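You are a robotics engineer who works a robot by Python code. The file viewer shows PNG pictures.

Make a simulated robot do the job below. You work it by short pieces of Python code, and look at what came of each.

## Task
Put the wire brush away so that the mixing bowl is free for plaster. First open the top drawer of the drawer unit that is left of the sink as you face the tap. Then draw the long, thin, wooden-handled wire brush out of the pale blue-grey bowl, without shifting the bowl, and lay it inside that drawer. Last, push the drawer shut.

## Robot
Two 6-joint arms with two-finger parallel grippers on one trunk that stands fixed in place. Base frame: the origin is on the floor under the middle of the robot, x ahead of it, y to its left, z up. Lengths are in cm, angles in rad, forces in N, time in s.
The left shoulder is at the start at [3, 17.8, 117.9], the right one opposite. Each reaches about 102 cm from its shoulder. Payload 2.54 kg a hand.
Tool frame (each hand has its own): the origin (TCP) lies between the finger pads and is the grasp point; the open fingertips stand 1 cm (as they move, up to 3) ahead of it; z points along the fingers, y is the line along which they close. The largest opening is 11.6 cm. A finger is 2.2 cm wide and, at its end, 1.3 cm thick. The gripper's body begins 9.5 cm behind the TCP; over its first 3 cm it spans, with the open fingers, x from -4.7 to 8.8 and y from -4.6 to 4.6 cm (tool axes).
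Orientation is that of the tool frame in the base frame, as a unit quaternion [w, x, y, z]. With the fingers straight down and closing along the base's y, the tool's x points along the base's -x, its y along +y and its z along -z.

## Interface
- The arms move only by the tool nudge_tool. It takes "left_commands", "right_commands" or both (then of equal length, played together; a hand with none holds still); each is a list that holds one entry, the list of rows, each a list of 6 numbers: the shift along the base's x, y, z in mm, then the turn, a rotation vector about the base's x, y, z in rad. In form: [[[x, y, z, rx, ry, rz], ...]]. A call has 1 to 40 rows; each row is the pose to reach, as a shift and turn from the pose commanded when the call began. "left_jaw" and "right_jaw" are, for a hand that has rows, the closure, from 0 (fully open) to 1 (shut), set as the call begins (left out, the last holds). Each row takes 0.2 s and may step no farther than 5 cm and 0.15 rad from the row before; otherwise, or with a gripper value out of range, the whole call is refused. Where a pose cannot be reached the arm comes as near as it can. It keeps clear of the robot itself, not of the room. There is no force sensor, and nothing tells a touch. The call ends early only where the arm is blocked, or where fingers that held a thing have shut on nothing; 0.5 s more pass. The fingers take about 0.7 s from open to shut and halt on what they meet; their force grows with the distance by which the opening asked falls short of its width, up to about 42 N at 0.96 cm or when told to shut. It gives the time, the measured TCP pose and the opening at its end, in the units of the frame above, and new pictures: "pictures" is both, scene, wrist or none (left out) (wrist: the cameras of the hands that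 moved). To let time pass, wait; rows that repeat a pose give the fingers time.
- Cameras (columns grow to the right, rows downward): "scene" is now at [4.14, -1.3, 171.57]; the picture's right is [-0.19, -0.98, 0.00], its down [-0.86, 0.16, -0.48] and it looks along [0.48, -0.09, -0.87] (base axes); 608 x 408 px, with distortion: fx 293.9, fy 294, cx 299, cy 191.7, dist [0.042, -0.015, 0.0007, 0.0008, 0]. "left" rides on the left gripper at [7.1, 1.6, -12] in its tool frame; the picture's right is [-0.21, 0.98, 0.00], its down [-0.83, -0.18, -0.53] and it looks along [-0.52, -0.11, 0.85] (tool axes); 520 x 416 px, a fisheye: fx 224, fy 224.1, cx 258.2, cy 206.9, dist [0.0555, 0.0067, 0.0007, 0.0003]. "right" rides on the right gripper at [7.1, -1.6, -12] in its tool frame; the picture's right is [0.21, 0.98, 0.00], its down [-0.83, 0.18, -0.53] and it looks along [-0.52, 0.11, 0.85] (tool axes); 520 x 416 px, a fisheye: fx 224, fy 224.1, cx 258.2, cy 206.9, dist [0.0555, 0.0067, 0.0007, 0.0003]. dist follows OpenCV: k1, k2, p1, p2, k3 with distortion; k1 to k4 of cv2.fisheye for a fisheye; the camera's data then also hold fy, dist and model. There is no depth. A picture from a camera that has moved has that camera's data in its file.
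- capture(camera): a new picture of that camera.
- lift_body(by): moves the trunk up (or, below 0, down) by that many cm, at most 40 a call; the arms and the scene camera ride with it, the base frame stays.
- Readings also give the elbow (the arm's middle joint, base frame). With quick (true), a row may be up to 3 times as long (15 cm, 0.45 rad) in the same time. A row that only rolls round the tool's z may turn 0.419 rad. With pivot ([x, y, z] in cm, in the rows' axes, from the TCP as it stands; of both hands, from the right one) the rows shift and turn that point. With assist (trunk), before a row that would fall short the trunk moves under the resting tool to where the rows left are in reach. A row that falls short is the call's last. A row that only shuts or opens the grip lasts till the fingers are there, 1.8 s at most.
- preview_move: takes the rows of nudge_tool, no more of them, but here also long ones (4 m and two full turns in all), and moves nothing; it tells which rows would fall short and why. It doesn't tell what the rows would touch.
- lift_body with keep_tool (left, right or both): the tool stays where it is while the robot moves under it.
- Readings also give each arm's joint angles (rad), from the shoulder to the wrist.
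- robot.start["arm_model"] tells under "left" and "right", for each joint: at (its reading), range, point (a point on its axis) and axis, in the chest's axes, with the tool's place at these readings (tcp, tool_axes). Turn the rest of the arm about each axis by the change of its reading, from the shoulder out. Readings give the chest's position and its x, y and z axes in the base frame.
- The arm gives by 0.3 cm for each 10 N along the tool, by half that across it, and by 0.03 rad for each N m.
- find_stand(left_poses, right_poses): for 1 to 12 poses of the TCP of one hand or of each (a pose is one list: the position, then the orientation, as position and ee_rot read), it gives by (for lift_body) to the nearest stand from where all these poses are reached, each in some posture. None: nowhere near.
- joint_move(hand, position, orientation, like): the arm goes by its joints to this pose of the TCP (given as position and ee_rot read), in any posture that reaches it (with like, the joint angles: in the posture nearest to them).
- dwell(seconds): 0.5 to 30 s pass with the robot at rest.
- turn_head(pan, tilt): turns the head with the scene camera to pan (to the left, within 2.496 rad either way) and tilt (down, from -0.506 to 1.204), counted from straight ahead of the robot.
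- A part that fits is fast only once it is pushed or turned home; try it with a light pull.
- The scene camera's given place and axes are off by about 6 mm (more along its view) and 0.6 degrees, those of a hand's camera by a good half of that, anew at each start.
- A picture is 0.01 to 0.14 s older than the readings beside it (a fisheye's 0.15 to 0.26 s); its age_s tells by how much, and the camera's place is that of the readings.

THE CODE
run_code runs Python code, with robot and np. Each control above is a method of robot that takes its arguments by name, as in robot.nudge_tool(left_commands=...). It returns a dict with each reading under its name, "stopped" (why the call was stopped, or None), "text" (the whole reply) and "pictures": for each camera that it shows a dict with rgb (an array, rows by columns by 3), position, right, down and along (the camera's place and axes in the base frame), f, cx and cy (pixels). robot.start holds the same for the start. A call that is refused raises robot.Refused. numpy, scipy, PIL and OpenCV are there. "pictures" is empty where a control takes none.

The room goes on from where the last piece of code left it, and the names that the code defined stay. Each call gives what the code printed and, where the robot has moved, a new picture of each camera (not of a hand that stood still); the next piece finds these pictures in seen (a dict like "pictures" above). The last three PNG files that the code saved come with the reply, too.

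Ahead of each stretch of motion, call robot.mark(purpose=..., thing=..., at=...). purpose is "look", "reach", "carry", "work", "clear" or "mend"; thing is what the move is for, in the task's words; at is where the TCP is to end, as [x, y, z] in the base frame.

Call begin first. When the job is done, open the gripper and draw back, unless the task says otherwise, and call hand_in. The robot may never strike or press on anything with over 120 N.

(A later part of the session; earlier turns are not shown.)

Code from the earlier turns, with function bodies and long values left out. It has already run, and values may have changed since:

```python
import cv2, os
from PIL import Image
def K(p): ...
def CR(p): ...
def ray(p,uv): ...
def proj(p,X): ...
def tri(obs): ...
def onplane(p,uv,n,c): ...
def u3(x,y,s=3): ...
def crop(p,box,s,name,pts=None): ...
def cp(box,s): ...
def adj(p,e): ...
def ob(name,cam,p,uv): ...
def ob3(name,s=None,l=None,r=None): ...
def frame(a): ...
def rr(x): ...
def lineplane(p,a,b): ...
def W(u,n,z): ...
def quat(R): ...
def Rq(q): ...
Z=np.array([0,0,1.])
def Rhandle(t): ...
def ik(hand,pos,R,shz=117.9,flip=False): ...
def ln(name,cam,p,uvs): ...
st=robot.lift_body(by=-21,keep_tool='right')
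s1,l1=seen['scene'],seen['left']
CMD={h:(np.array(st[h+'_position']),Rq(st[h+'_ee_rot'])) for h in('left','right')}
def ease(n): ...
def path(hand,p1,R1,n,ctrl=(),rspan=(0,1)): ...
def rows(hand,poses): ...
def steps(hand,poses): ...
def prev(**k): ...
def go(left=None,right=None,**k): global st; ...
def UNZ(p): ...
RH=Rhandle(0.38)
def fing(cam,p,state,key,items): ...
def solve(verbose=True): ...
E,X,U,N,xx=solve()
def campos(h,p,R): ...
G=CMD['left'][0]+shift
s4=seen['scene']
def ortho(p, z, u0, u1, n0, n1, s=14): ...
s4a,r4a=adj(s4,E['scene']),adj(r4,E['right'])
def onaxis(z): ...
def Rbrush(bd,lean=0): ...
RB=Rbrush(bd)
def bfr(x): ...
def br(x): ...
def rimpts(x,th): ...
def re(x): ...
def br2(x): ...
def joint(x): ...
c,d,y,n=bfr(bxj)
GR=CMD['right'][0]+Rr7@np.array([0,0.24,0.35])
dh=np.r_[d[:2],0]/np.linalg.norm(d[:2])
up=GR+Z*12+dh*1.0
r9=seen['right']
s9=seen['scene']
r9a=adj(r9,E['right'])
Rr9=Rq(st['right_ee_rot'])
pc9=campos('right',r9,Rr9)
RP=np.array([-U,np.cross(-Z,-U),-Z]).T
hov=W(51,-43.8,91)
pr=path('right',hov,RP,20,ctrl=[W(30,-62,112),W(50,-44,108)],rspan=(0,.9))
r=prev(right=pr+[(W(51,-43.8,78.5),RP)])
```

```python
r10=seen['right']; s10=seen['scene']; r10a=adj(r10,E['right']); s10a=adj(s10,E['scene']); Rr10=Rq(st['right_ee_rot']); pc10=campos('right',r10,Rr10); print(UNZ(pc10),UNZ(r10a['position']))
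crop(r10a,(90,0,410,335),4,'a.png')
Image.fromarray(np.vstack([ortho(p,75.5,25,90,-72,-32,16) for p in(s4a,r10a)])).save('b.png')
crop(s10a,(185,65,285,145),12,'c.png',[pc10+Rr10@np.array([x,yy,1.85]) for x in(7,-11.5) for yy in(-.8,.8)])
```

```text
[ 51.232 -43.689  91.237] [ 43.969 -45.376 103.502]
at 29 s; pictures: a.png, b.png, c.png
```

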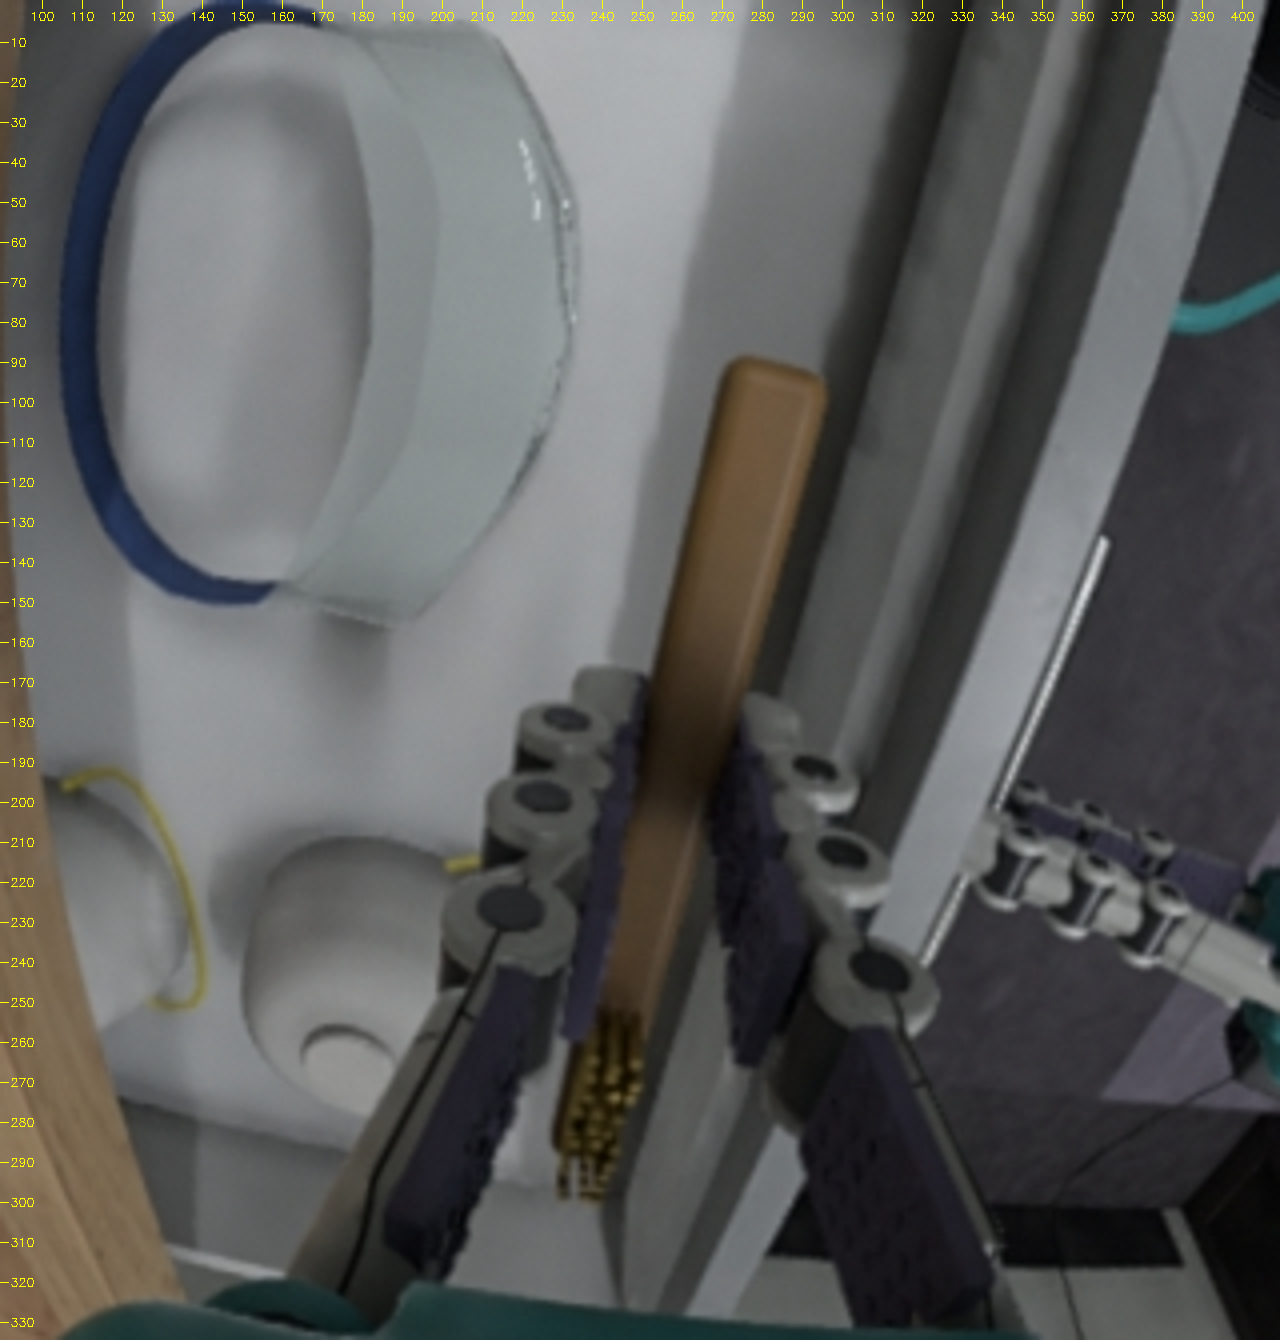

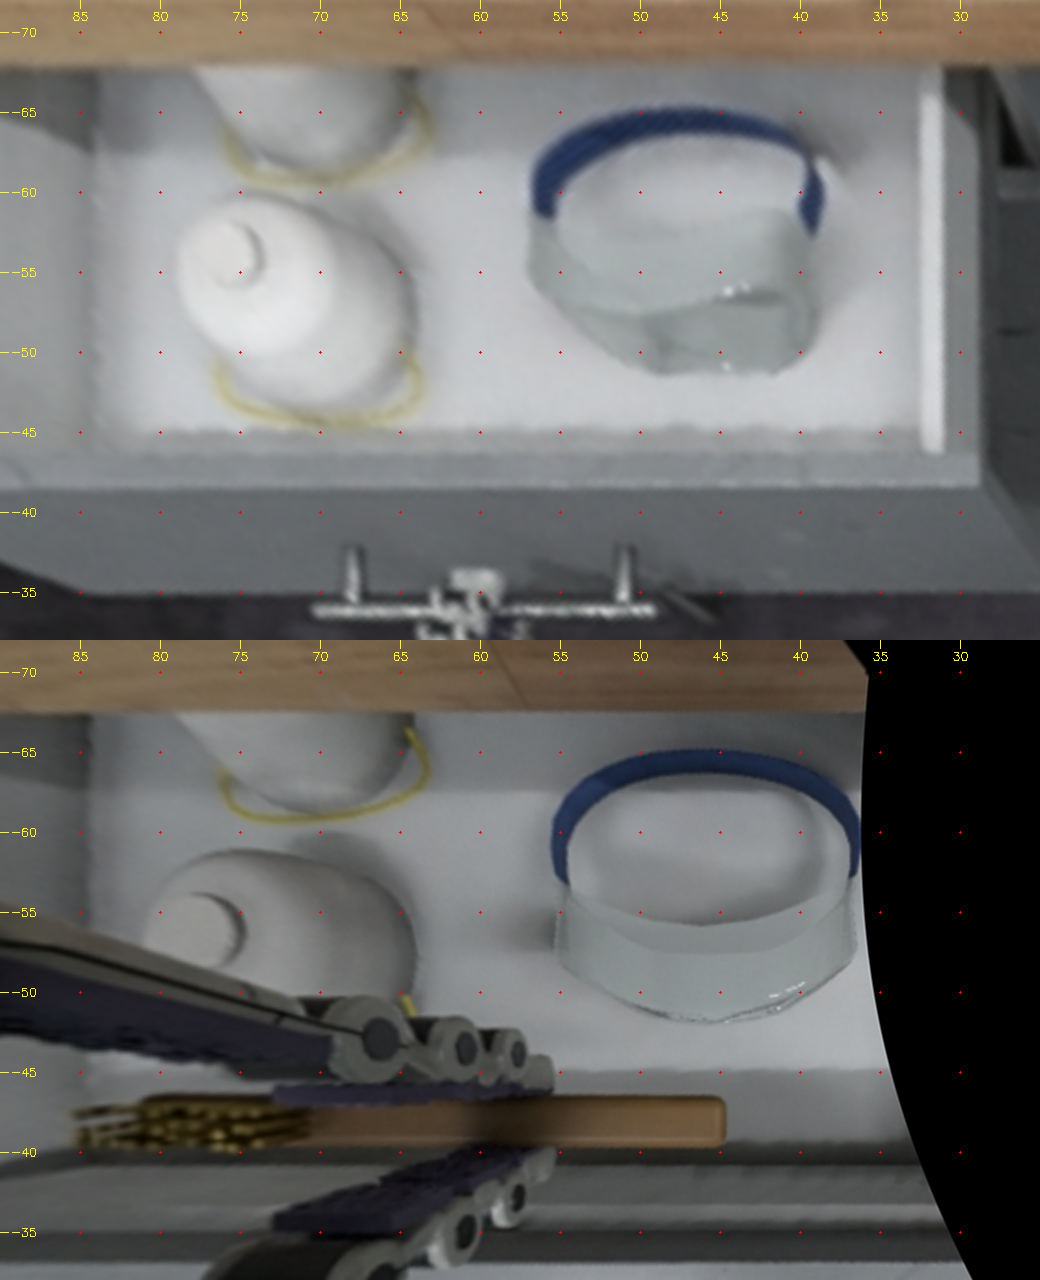

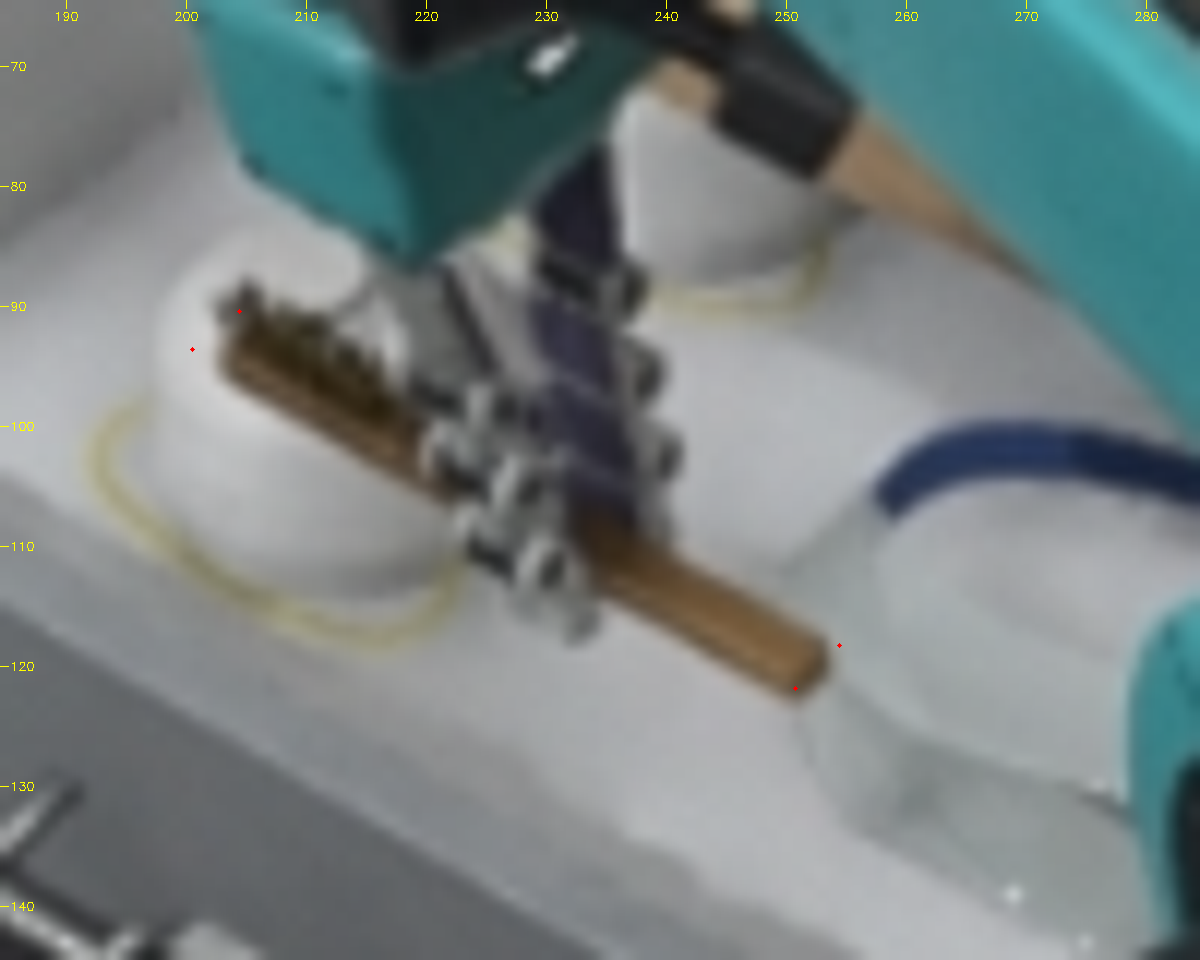

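```python
place=W(51.8,-44.0,78.65)
go(right=path('right',place,RP,11,ctrl=[W(51.8,-44.0,86)]))
```

```text
None
clock: 31.7
left_position: [61.84, 17.88, 80.05]
left_ee_rot: [0.214, -0.317, 0.765, -0.518]
left_grip_width: 1.12
left_joint angles: [0.358, 0.826, 0.0, 2.85, 1.157, 1.175, 0.166]
left_elbow: [27.14, 26.89, 120.68]
right_position: [67.61, 5.56, 78.83]
right_ee_rot: [0.0, -0.38, 0.925, 0.001]
right_grip_width: 1.61
right_joint angles: [-0.346, 0.948, 0.0, 2.005, 0.002, 1.566, -0.435]
right_elbow: [29.77, -7.91, 117.52]
right joints allow a turn about the tool's z of: [3.316, -2.443]
trunk travel left (down, up): [-1.7, 52.3]
chest position: [0.29, 0.07, 96.77]
chest axes: [[1.0, 0.0, -0.0037], [0.0, 1.0, -0.001], [0.0037, 0.001, 1.0]]
head pan, tilt: [-0.187, 1.063]
right unz [ 51.713 -43.907  78.83 ] err [-0.087  0.093  0.18 ] rot err [ 0.002  0.001 -0.006]
at 32 s; pictures: scene, right
```

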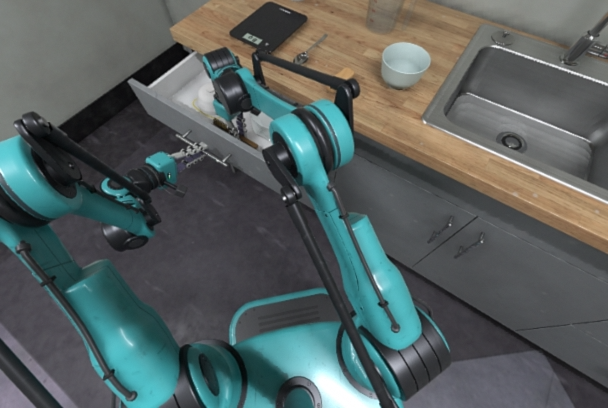

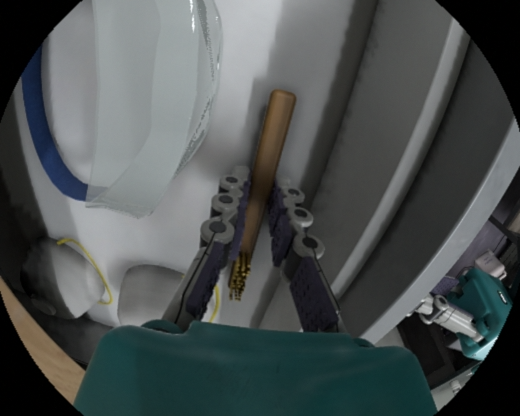

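```python
r11=seen['right']; r11a=adj(r11,E['right']); Rr11=Rq(st['right_ee_rot']); pc11=campos('right',r11,Rr11); print(UNZ(pc11),UNZ(r11a['position']))
def prof(p,z,u0,u1,ns):
    uu,nn=np.meshgrid(np.arange(u0,u1,.2),ns); q=proj(p,uu[...,None]*U+nn[...,None]*N+Z*z).astype(np.float32)
    return cv2.remap(p['rgb'].mean(2).astype(np.float32),q[...,0],q[...,1],cv2.INTER_CUBIC).mean(1)
ns=np.arange(-40.2,-38.4,.02)
for z in(74.5,75,75.5,76):
    out=[]
    for p in(r4a,r10a,r11a):
        g=np.gradient(prof(p,z,38,48,ns)); w=np.clip(g-.5*g.max(),0,None); out.append(round((w@ns)/w.sum(),2))
    print(z,out)
Image.fromarray(np.vstack([ortho(p,75.5,35,88,-66,-36,20) for p in(r10a,r11a)])).save('b.png')
crop(r11a,(170,70,370,335),5,'a.png')
```

```text
[ 51.958 -43.924  78.978] [ 44.704 -45.588  91.252]
74.5 [np.float64(-38.91), np.float64(-38.96), np.float64(-38.7)]
75 [np.float64(-39.01), np.float64(-39.07), np.float64(-38.9)]
75.5 [np.float64(-39.11), np.float64(-39.18), np.float64(-39.1)]
76 [np.float64(-39.22), np.float64(-39.29), np.float64(-39.31)]
at 32 s; pictures: b.png, a.png
```

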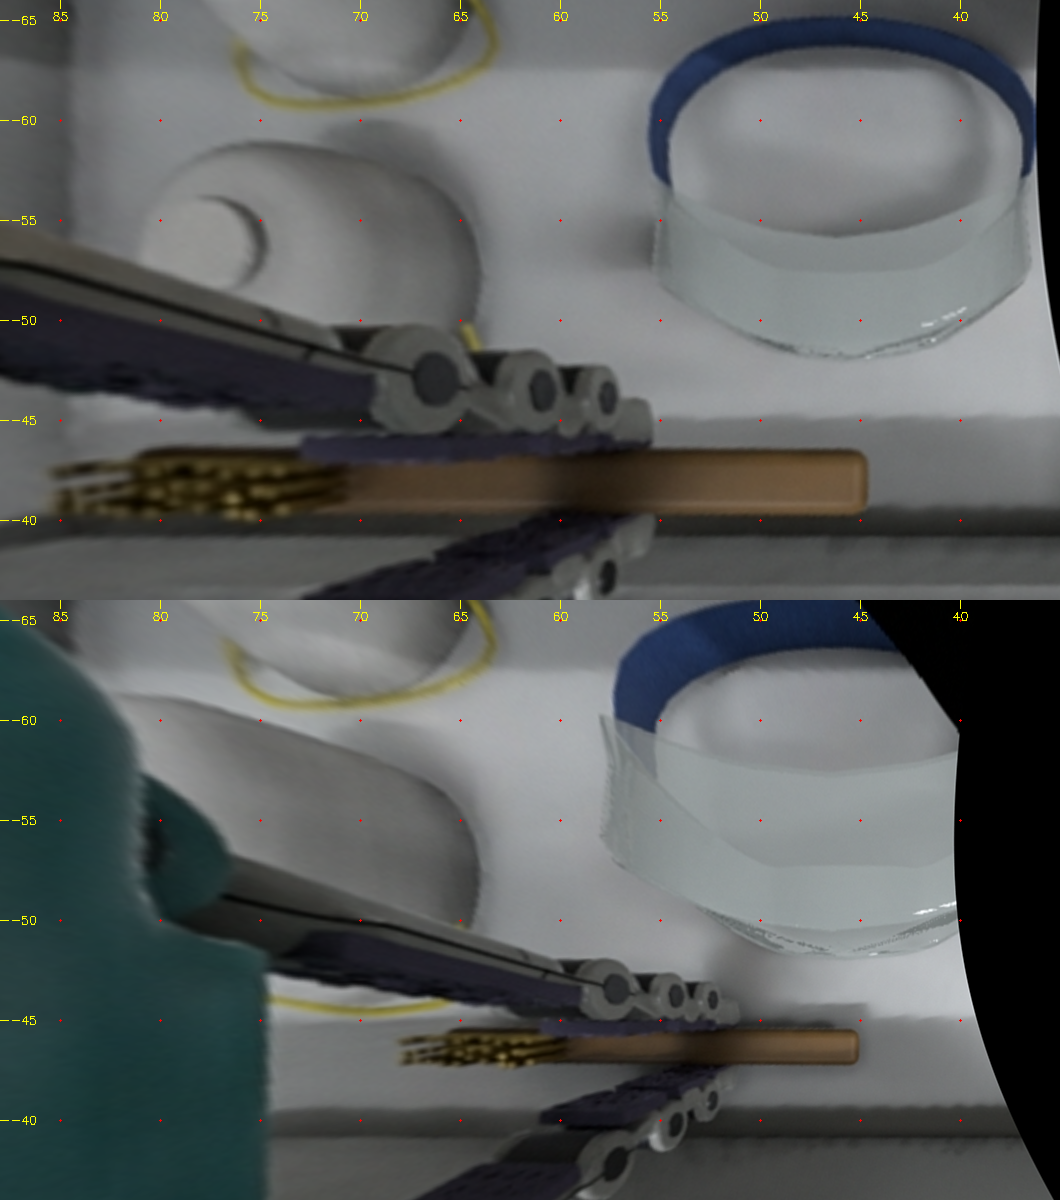

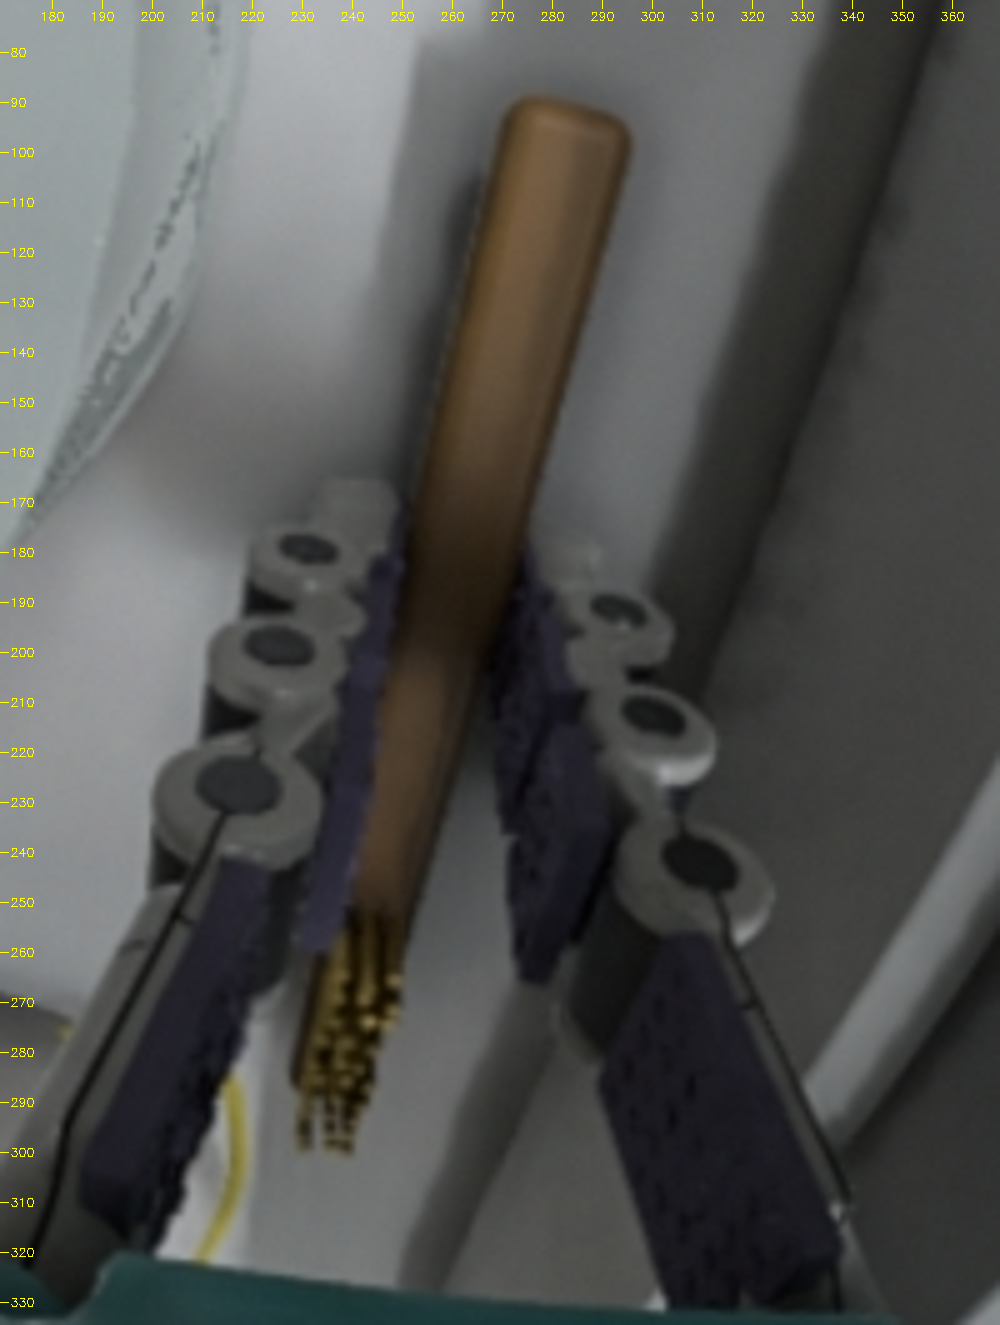

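```python
place=place-Z*0.42
go(right=[(place,RP)])
away=W(38,-46,106)
robot.mark(purpose='clear',thing='wire brush',at=[float(v) for v in away])
r=go(right=[(place,RP)],right_jaw=0.75,pictures='wrist'); Image.fromarray(r['pictures']['right']['rgb']).save('a.png')
pr=path('right',away,RP,14,ctrl=[place+Z*14,place+Z*24])
print(steps('right',pr)); r=prev(right=pr)
if 'every row' in r['text']: go(right=pr)
```

```text
None
clock: 32.7
left_position: [61.83, 17.89, 80.05]
left_ee_rot: [0.214, -0.317, 0.765, -0.518]
left_grip_width: 1.12
left_joint angles: [0.358, 0.827, 0.0, 2.85, 1.155, 1.175, 0.166]
left_elbow: [27.4, 26.94, 120.96]
right_position: [67.6, 5.57, 78.82]
right_ee_rot: [0.001, -0.382, 0.924, 0.001]
right_grip_width: 1.61
right_joint angles: [-0.347, 0.949, 0.0, 2.005, 0.0, 1.566, -0.438]
right_elbow: [29.8, -7.69, 117.62]
right joints allow a turn about the tool's z of: [3.316, -2.443]
trunk travel left (down, up): [-1.7, 52.3]
chest position: [0.32, 0.04, 96.81]
chest axes: [[1.0, 0.0, -0.003], [0.0, 1.0, -0.001], [0.003, 0.001, 1.0]]
head pan, tilt: [-0.187, 1.063]
right unz [ 51.713 -43.893  78.82 ] err [-0.087  0.107  0.59 ] rot err [ 0.003 -0.001 -0.002]
None
clock: 33.3
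left_position: [61.83, 17.89, 80.05]
left_ee_rot: [0.214, -0.317, 0.765, -0.518]
left_grip_width: 1.12
left_joint angles: [0.358, 0.827, 0.0, 2.848, 1.155, 1.175, 0.166]
left_elbow: [27.49, 26.92, 120.82]
right_position: [67.59, 5.43, 78.85]
right_ee_rot: [0.001, -0.382, 0.924, 0.0]
right_grip_width: 2.89
right_joint angles: [-0.347, 0.949, 0.0, 2.007, 0.0, 1.566, -0.438]
right_elbow: [29.8, -7.69, 117.62]
right joints allow a turn about the tool's z of: [3.316, -2.443]
trunk travel left (down, up): [-1.7, 52.3]
chest position: [0.3, 0.04, 96.81]
chest axes: [[1.0, 0.0, -0.0029], [0.0, 1.0, -0.001], [0.0029, 0.001, 1.0]]
head pan, tilt: [-0.187, 1.063]
right unz [ 51.607 -43.984  78.85 ] err [-0.193  0.016  0.62 ] rot err [ 0.001 -0.002 -0.002]
(np.float64(3.472741234696574), 6.703119485568976e-17)
right steps (np.float64(3.472741234696574), 6.703119485568976e-17)
every row is in reach
None
clock: 36.7
left_position: [61.83, 17.89, 80.05]
left_ee_rot: [0.213, -0.317, 0.765, -0.518]
left_grip_width: 1.12
left_joint angles: [0.36, 0.827, 0.0, 2.848, 1.157, 1.18, 0.166]
left_elbow: [27.23, 27.08, 120.93]
right_position: [59.3, -5.58, 106.07]
right_ee_rot: [0.001, -0.382, 0.924, 0.001]
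right_grip_width: 2.84
right_joint angles: [-0.213, 0.426, 0.0, 1.511, 0.0, 1.566, -0.572]
right_elbow: [17.35, -14.67, 129.12]
right joints allow a turn about the tool's z of: [3.491, -2.443]
trunk travel left (down, up): [-1.7, 52.3]
chest position: [0.36, 0.01, 96.8]
chest axes: [[1.0, 0.0, -0.0035], [0.0, 1.0, -0.0007], [0.0035, 0.0007, 1.0]]
head pan, tilt: [-0.187, 1.063]
right unz [ 37.959 -45.9   106.07 ] err [-0.041  0.1    0.07 ] rot err [ 0.003 -0.001 -0.002]
at 37 s; pictures: scene, right, a.png
```

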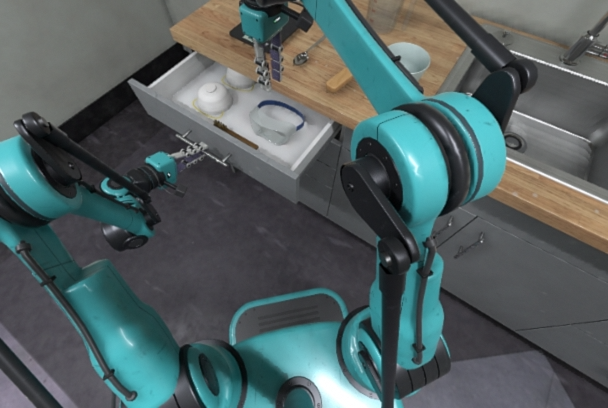

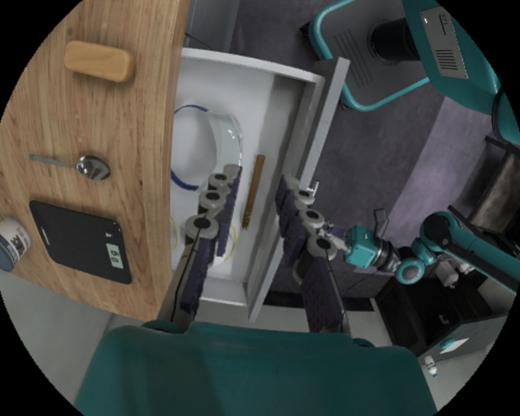

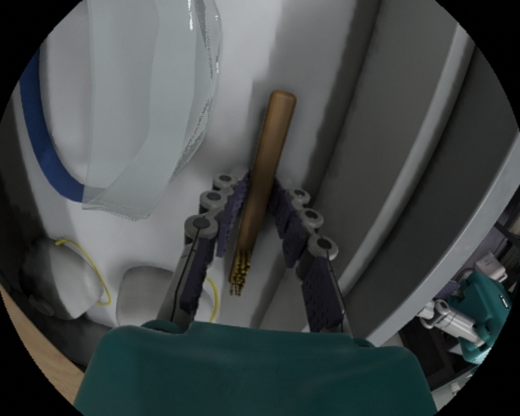

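```python
s12,r12=seen['scene'],seen['right']
shut=G-N*0.2
robot.mark(purpose='work',thing='top drawer',at=[float(v) for v in shut])
go(left=path('left',shut,RH,19))
```

```text
None
clock: 40.7
left_position: [80.3, -0.65, 80.04]
left_ee_rot: [0.212, -0.317, 0.766, -0.517]
left_grip_width: 1.12
left_joint angles: [-0.04, 1.033, 0.0, 2.456, 1.037, 0.824, 0.382]
left_elbow: [33.63, 16.54, 115.1]
right_position: [59.26, -5.53, 106.19]
right_ee_rot: [0.0, -0.382, 0.924, 0.0]
right_grip_width: 2.84
right_joint angles: [-0.215, 0.424, 0.0, 1.513, 0.0, 1.566, -0.571]
right_elbow: [17.18, -14.48, 128.95]
left joints allow a turn about the tool's z of: [3.316, -2.618]
trunk travel left (down, up): [-1.7, 52.3]
chest position: [0.37, -0.01, 96.8]
chest axes: [[1.0, 0.0003, -0.0036], [-0.0003, 1.0, -0.0005], [0.0036, 0.0005, 1.0]]
head pan, tilt: [-0.187, 1.063]
left unz [ 56.287 -57.274  80.04 ] err [-0.154  0.225  0.073] rot err [ 0.001  0.005 -0.001]
at 41 s; pictures: scene, left
```

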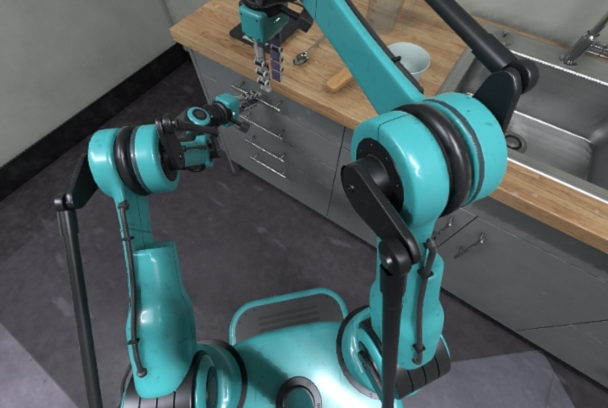

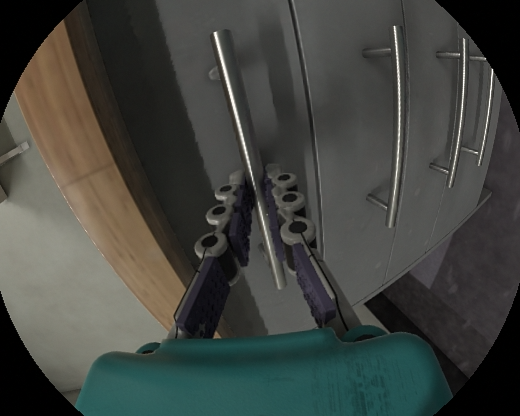

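```python
back1=shut-RH[:,2]*9; back2=shut-RH[:,2]*20+Z*3
robot.mark(purpose='clear',thing='top drawer handle',at=[float(v) for v in back2])
go(left=[(shut,RH)],left_jaw=0.68)
if st['left_grip_width']>3:
    go(left=path('left',back1,RH,6))
    go(left=path('left',back2,RH,6),right=path('right',CMD['right'][0]+N*4+Z*4,RP,6),left_jaw=0.0,right_jaw=0.0)
```

```text
None
clock: 41.9
left_position: [80.35, -0.77, 80.2]
left_ee_rot: [0.213, -0.317, 0.765, -0.519]
left_grip_width: 3.67
left_joint angles: [-0.04, 1.035, 0.0, 2.454, 1.04, 0.82, 0.379]
left_elbow: [33.63, 16.54, 115.1]
right_position: [59.41, -5.65, 106.02]
right_ee_rot: [0.0, -0.382, 0.924, 0.0]
right_grip_width: 2.84
right_joint angles: [-0.215, 0.426, 0.0, 1.513, 0.0, 1.567, -0.571]
right_elbow: [17.46, -14.78, 129.28]
left joints allow a turn about the tool's z of: [3.316, -2.618]
trunk travel left (down, up): [-1.7, 52.3]
chest position: [0.41, 0.05, 96.62]
chest axes: [[1.0, 0.0, -0.0037], [0.0, 1.0, -0.0002], [0.0037, 0.0002, 1.0]]
head pan, tilt: [-0.187, 1.063]
left unz [ 56.237 -57.394  80.2  ] err [-0.204  0.104  0.233] rot err [-0.002  0.002  0.   ]
None
clock: 43.6
left_position: [74.66, 5.27, 83.61]
left_ee_rot: [0.213, -0.317, 0.765, -0.519]
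left_grip_width: 3.67
left_joint angles: [0.063, 0.864, 0.0, 2.538, 1.084, 0.911, 0.312]
left_elbow: [29.54, 19.54, 119.93]
right_position: [59.42, -5.63, 106.02]
right_ee_rot: [0.0, -0.382, 0.924, 0.0]
right_grip_width: 2.84
right_joint angles: [-0.215, 0.426, 0.0, 1.511, 0.0, 1.567, -0.571]
right_elbow: [17.46, -14.78, 129.28]
left joints allow a turn about the tool's z of: [3.316, -2.618]
trunk travel left (down, up): [-1.7, 52.3]
chest position: [0.38, 0.08, 96.62]
chest axes: [[1.0, 0.0, -0.0035], [0.0, 1.0, -0.0004], [0.0035, 0.0004, 1.0]]
head pan, tilt: [-0.187, 1.063]
left unz [ 56.49 -49.1   83.61] err [0.028 0.041 0.305] rot err [-0.002  0.002  0.   ]
None
clock: 45.2
left_position: [67.48, 12.6, 90.49]
left_ee_rot: [0.212, -0.318, 0.766, -0.517]
left_grip_width: 11.61
left_joint angles: [0.222, 0.595, 0.0, 2.501, 1.127, 1.052, 0.232]
left_elbow: [22.12, 22.2, 126.09]
right_position: [56.55, -2.78, 110.1]
right_ee_rot: [0.0, -0.383, 0.924, 0.0]
right_grip_width: 11.56
right_joint angles: [-0.274, 0.375, 0.0, 1.41, 0.0, 1.569, -0.511]
right_elbow: [15.5, -14.22, 129.64]
left joints allow a turn about the tool's z of: [3.142, -2.793]
right joints allow a turn about the tool's z of: [3.491, -2.443]
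trunk travel left (down, up): [-1.7, 52.3]
chest position: [0.23, 0.11, 96.73]
chest axes: [[1.0, 0.0, -0.0031], [0.0, 1.0, -0.0006], [0.0031, 0.0006, 1.0]]
head pan, tilt: [-0.187, 1.063]
left unz [ 56.602 -38.84   90.49 ] err [0.114 0.086 0.105] rot err [0.001 0.006 0.001]
right unz [ 37.996 -41.975 110.1  ] err [-0.004  0.025  0.1  ] rot err [ 0.  0. -0.]
at 45 s; pictures: scene, right, left
```

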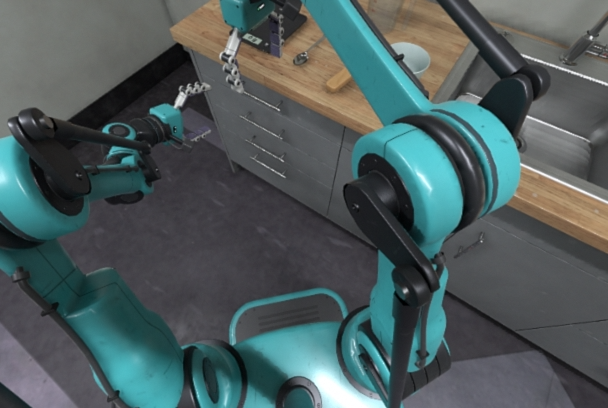

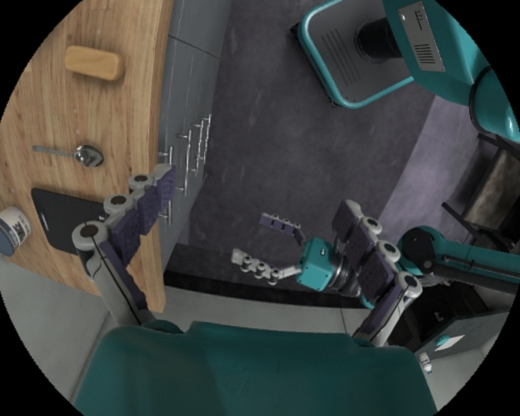

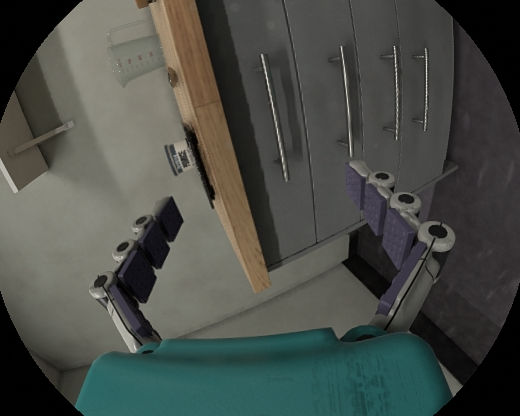

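```python
sf=seen['scene']
Image.fromarray(np.vstack([s1['rgb'][0:190,180:445],sf['rgb'][0:190,180:445]])).resize((265*4,380*4),Image.BICUBIC).save('a.png')
crop(adj(seen['right'],E['right']),(135,20,235,260),6,'b.png',[X[k] for k in('h1cf','h1cn','h2cf','h2cn','h3cn','h4cn')])
```

```text
at 45 s; pictures: a.png, b.png
```

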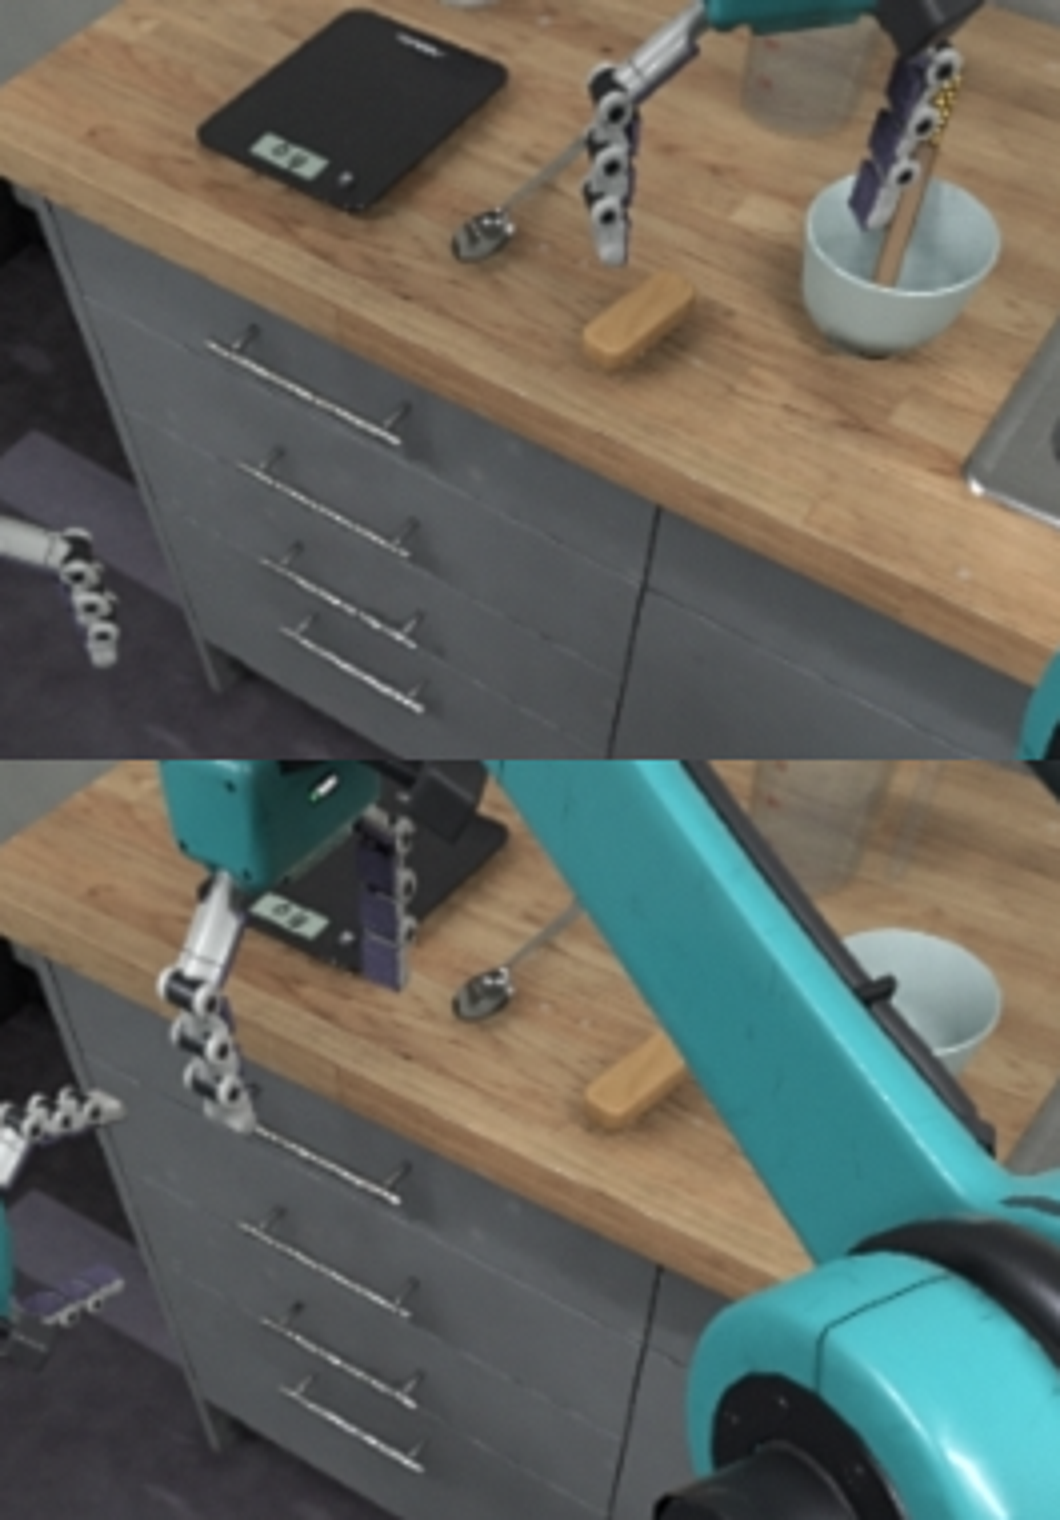

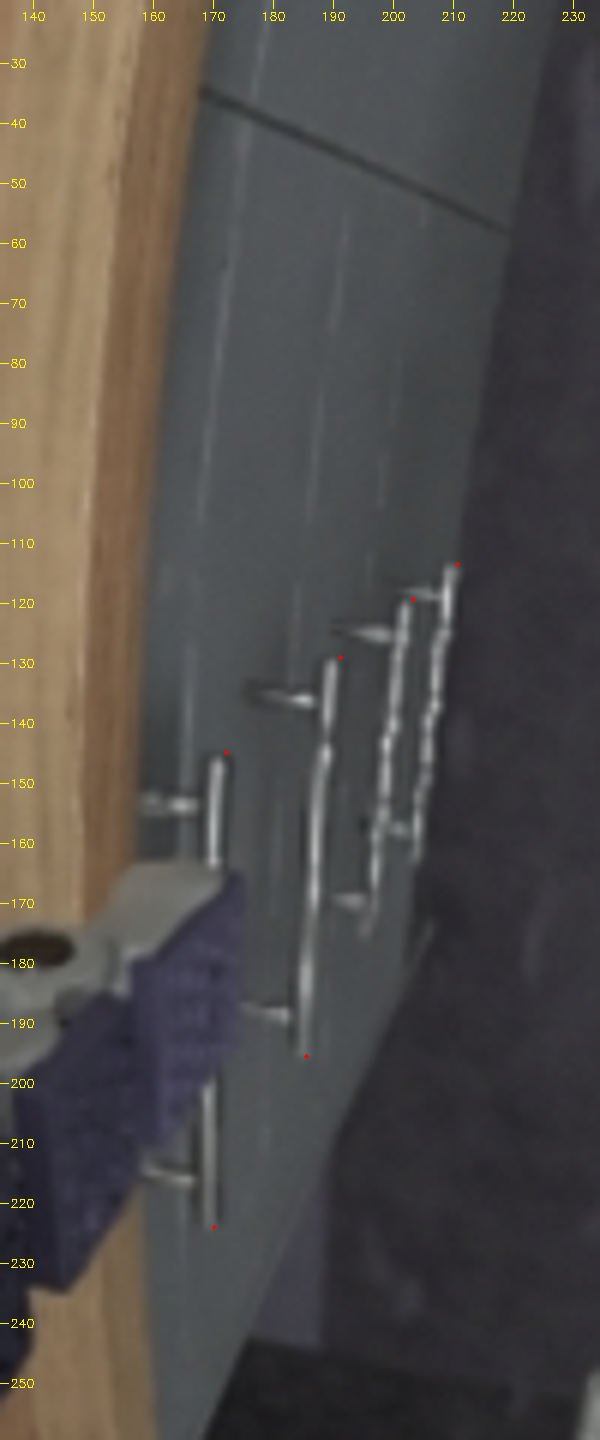

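Request:
hand_in()

```text
Handed in.
```

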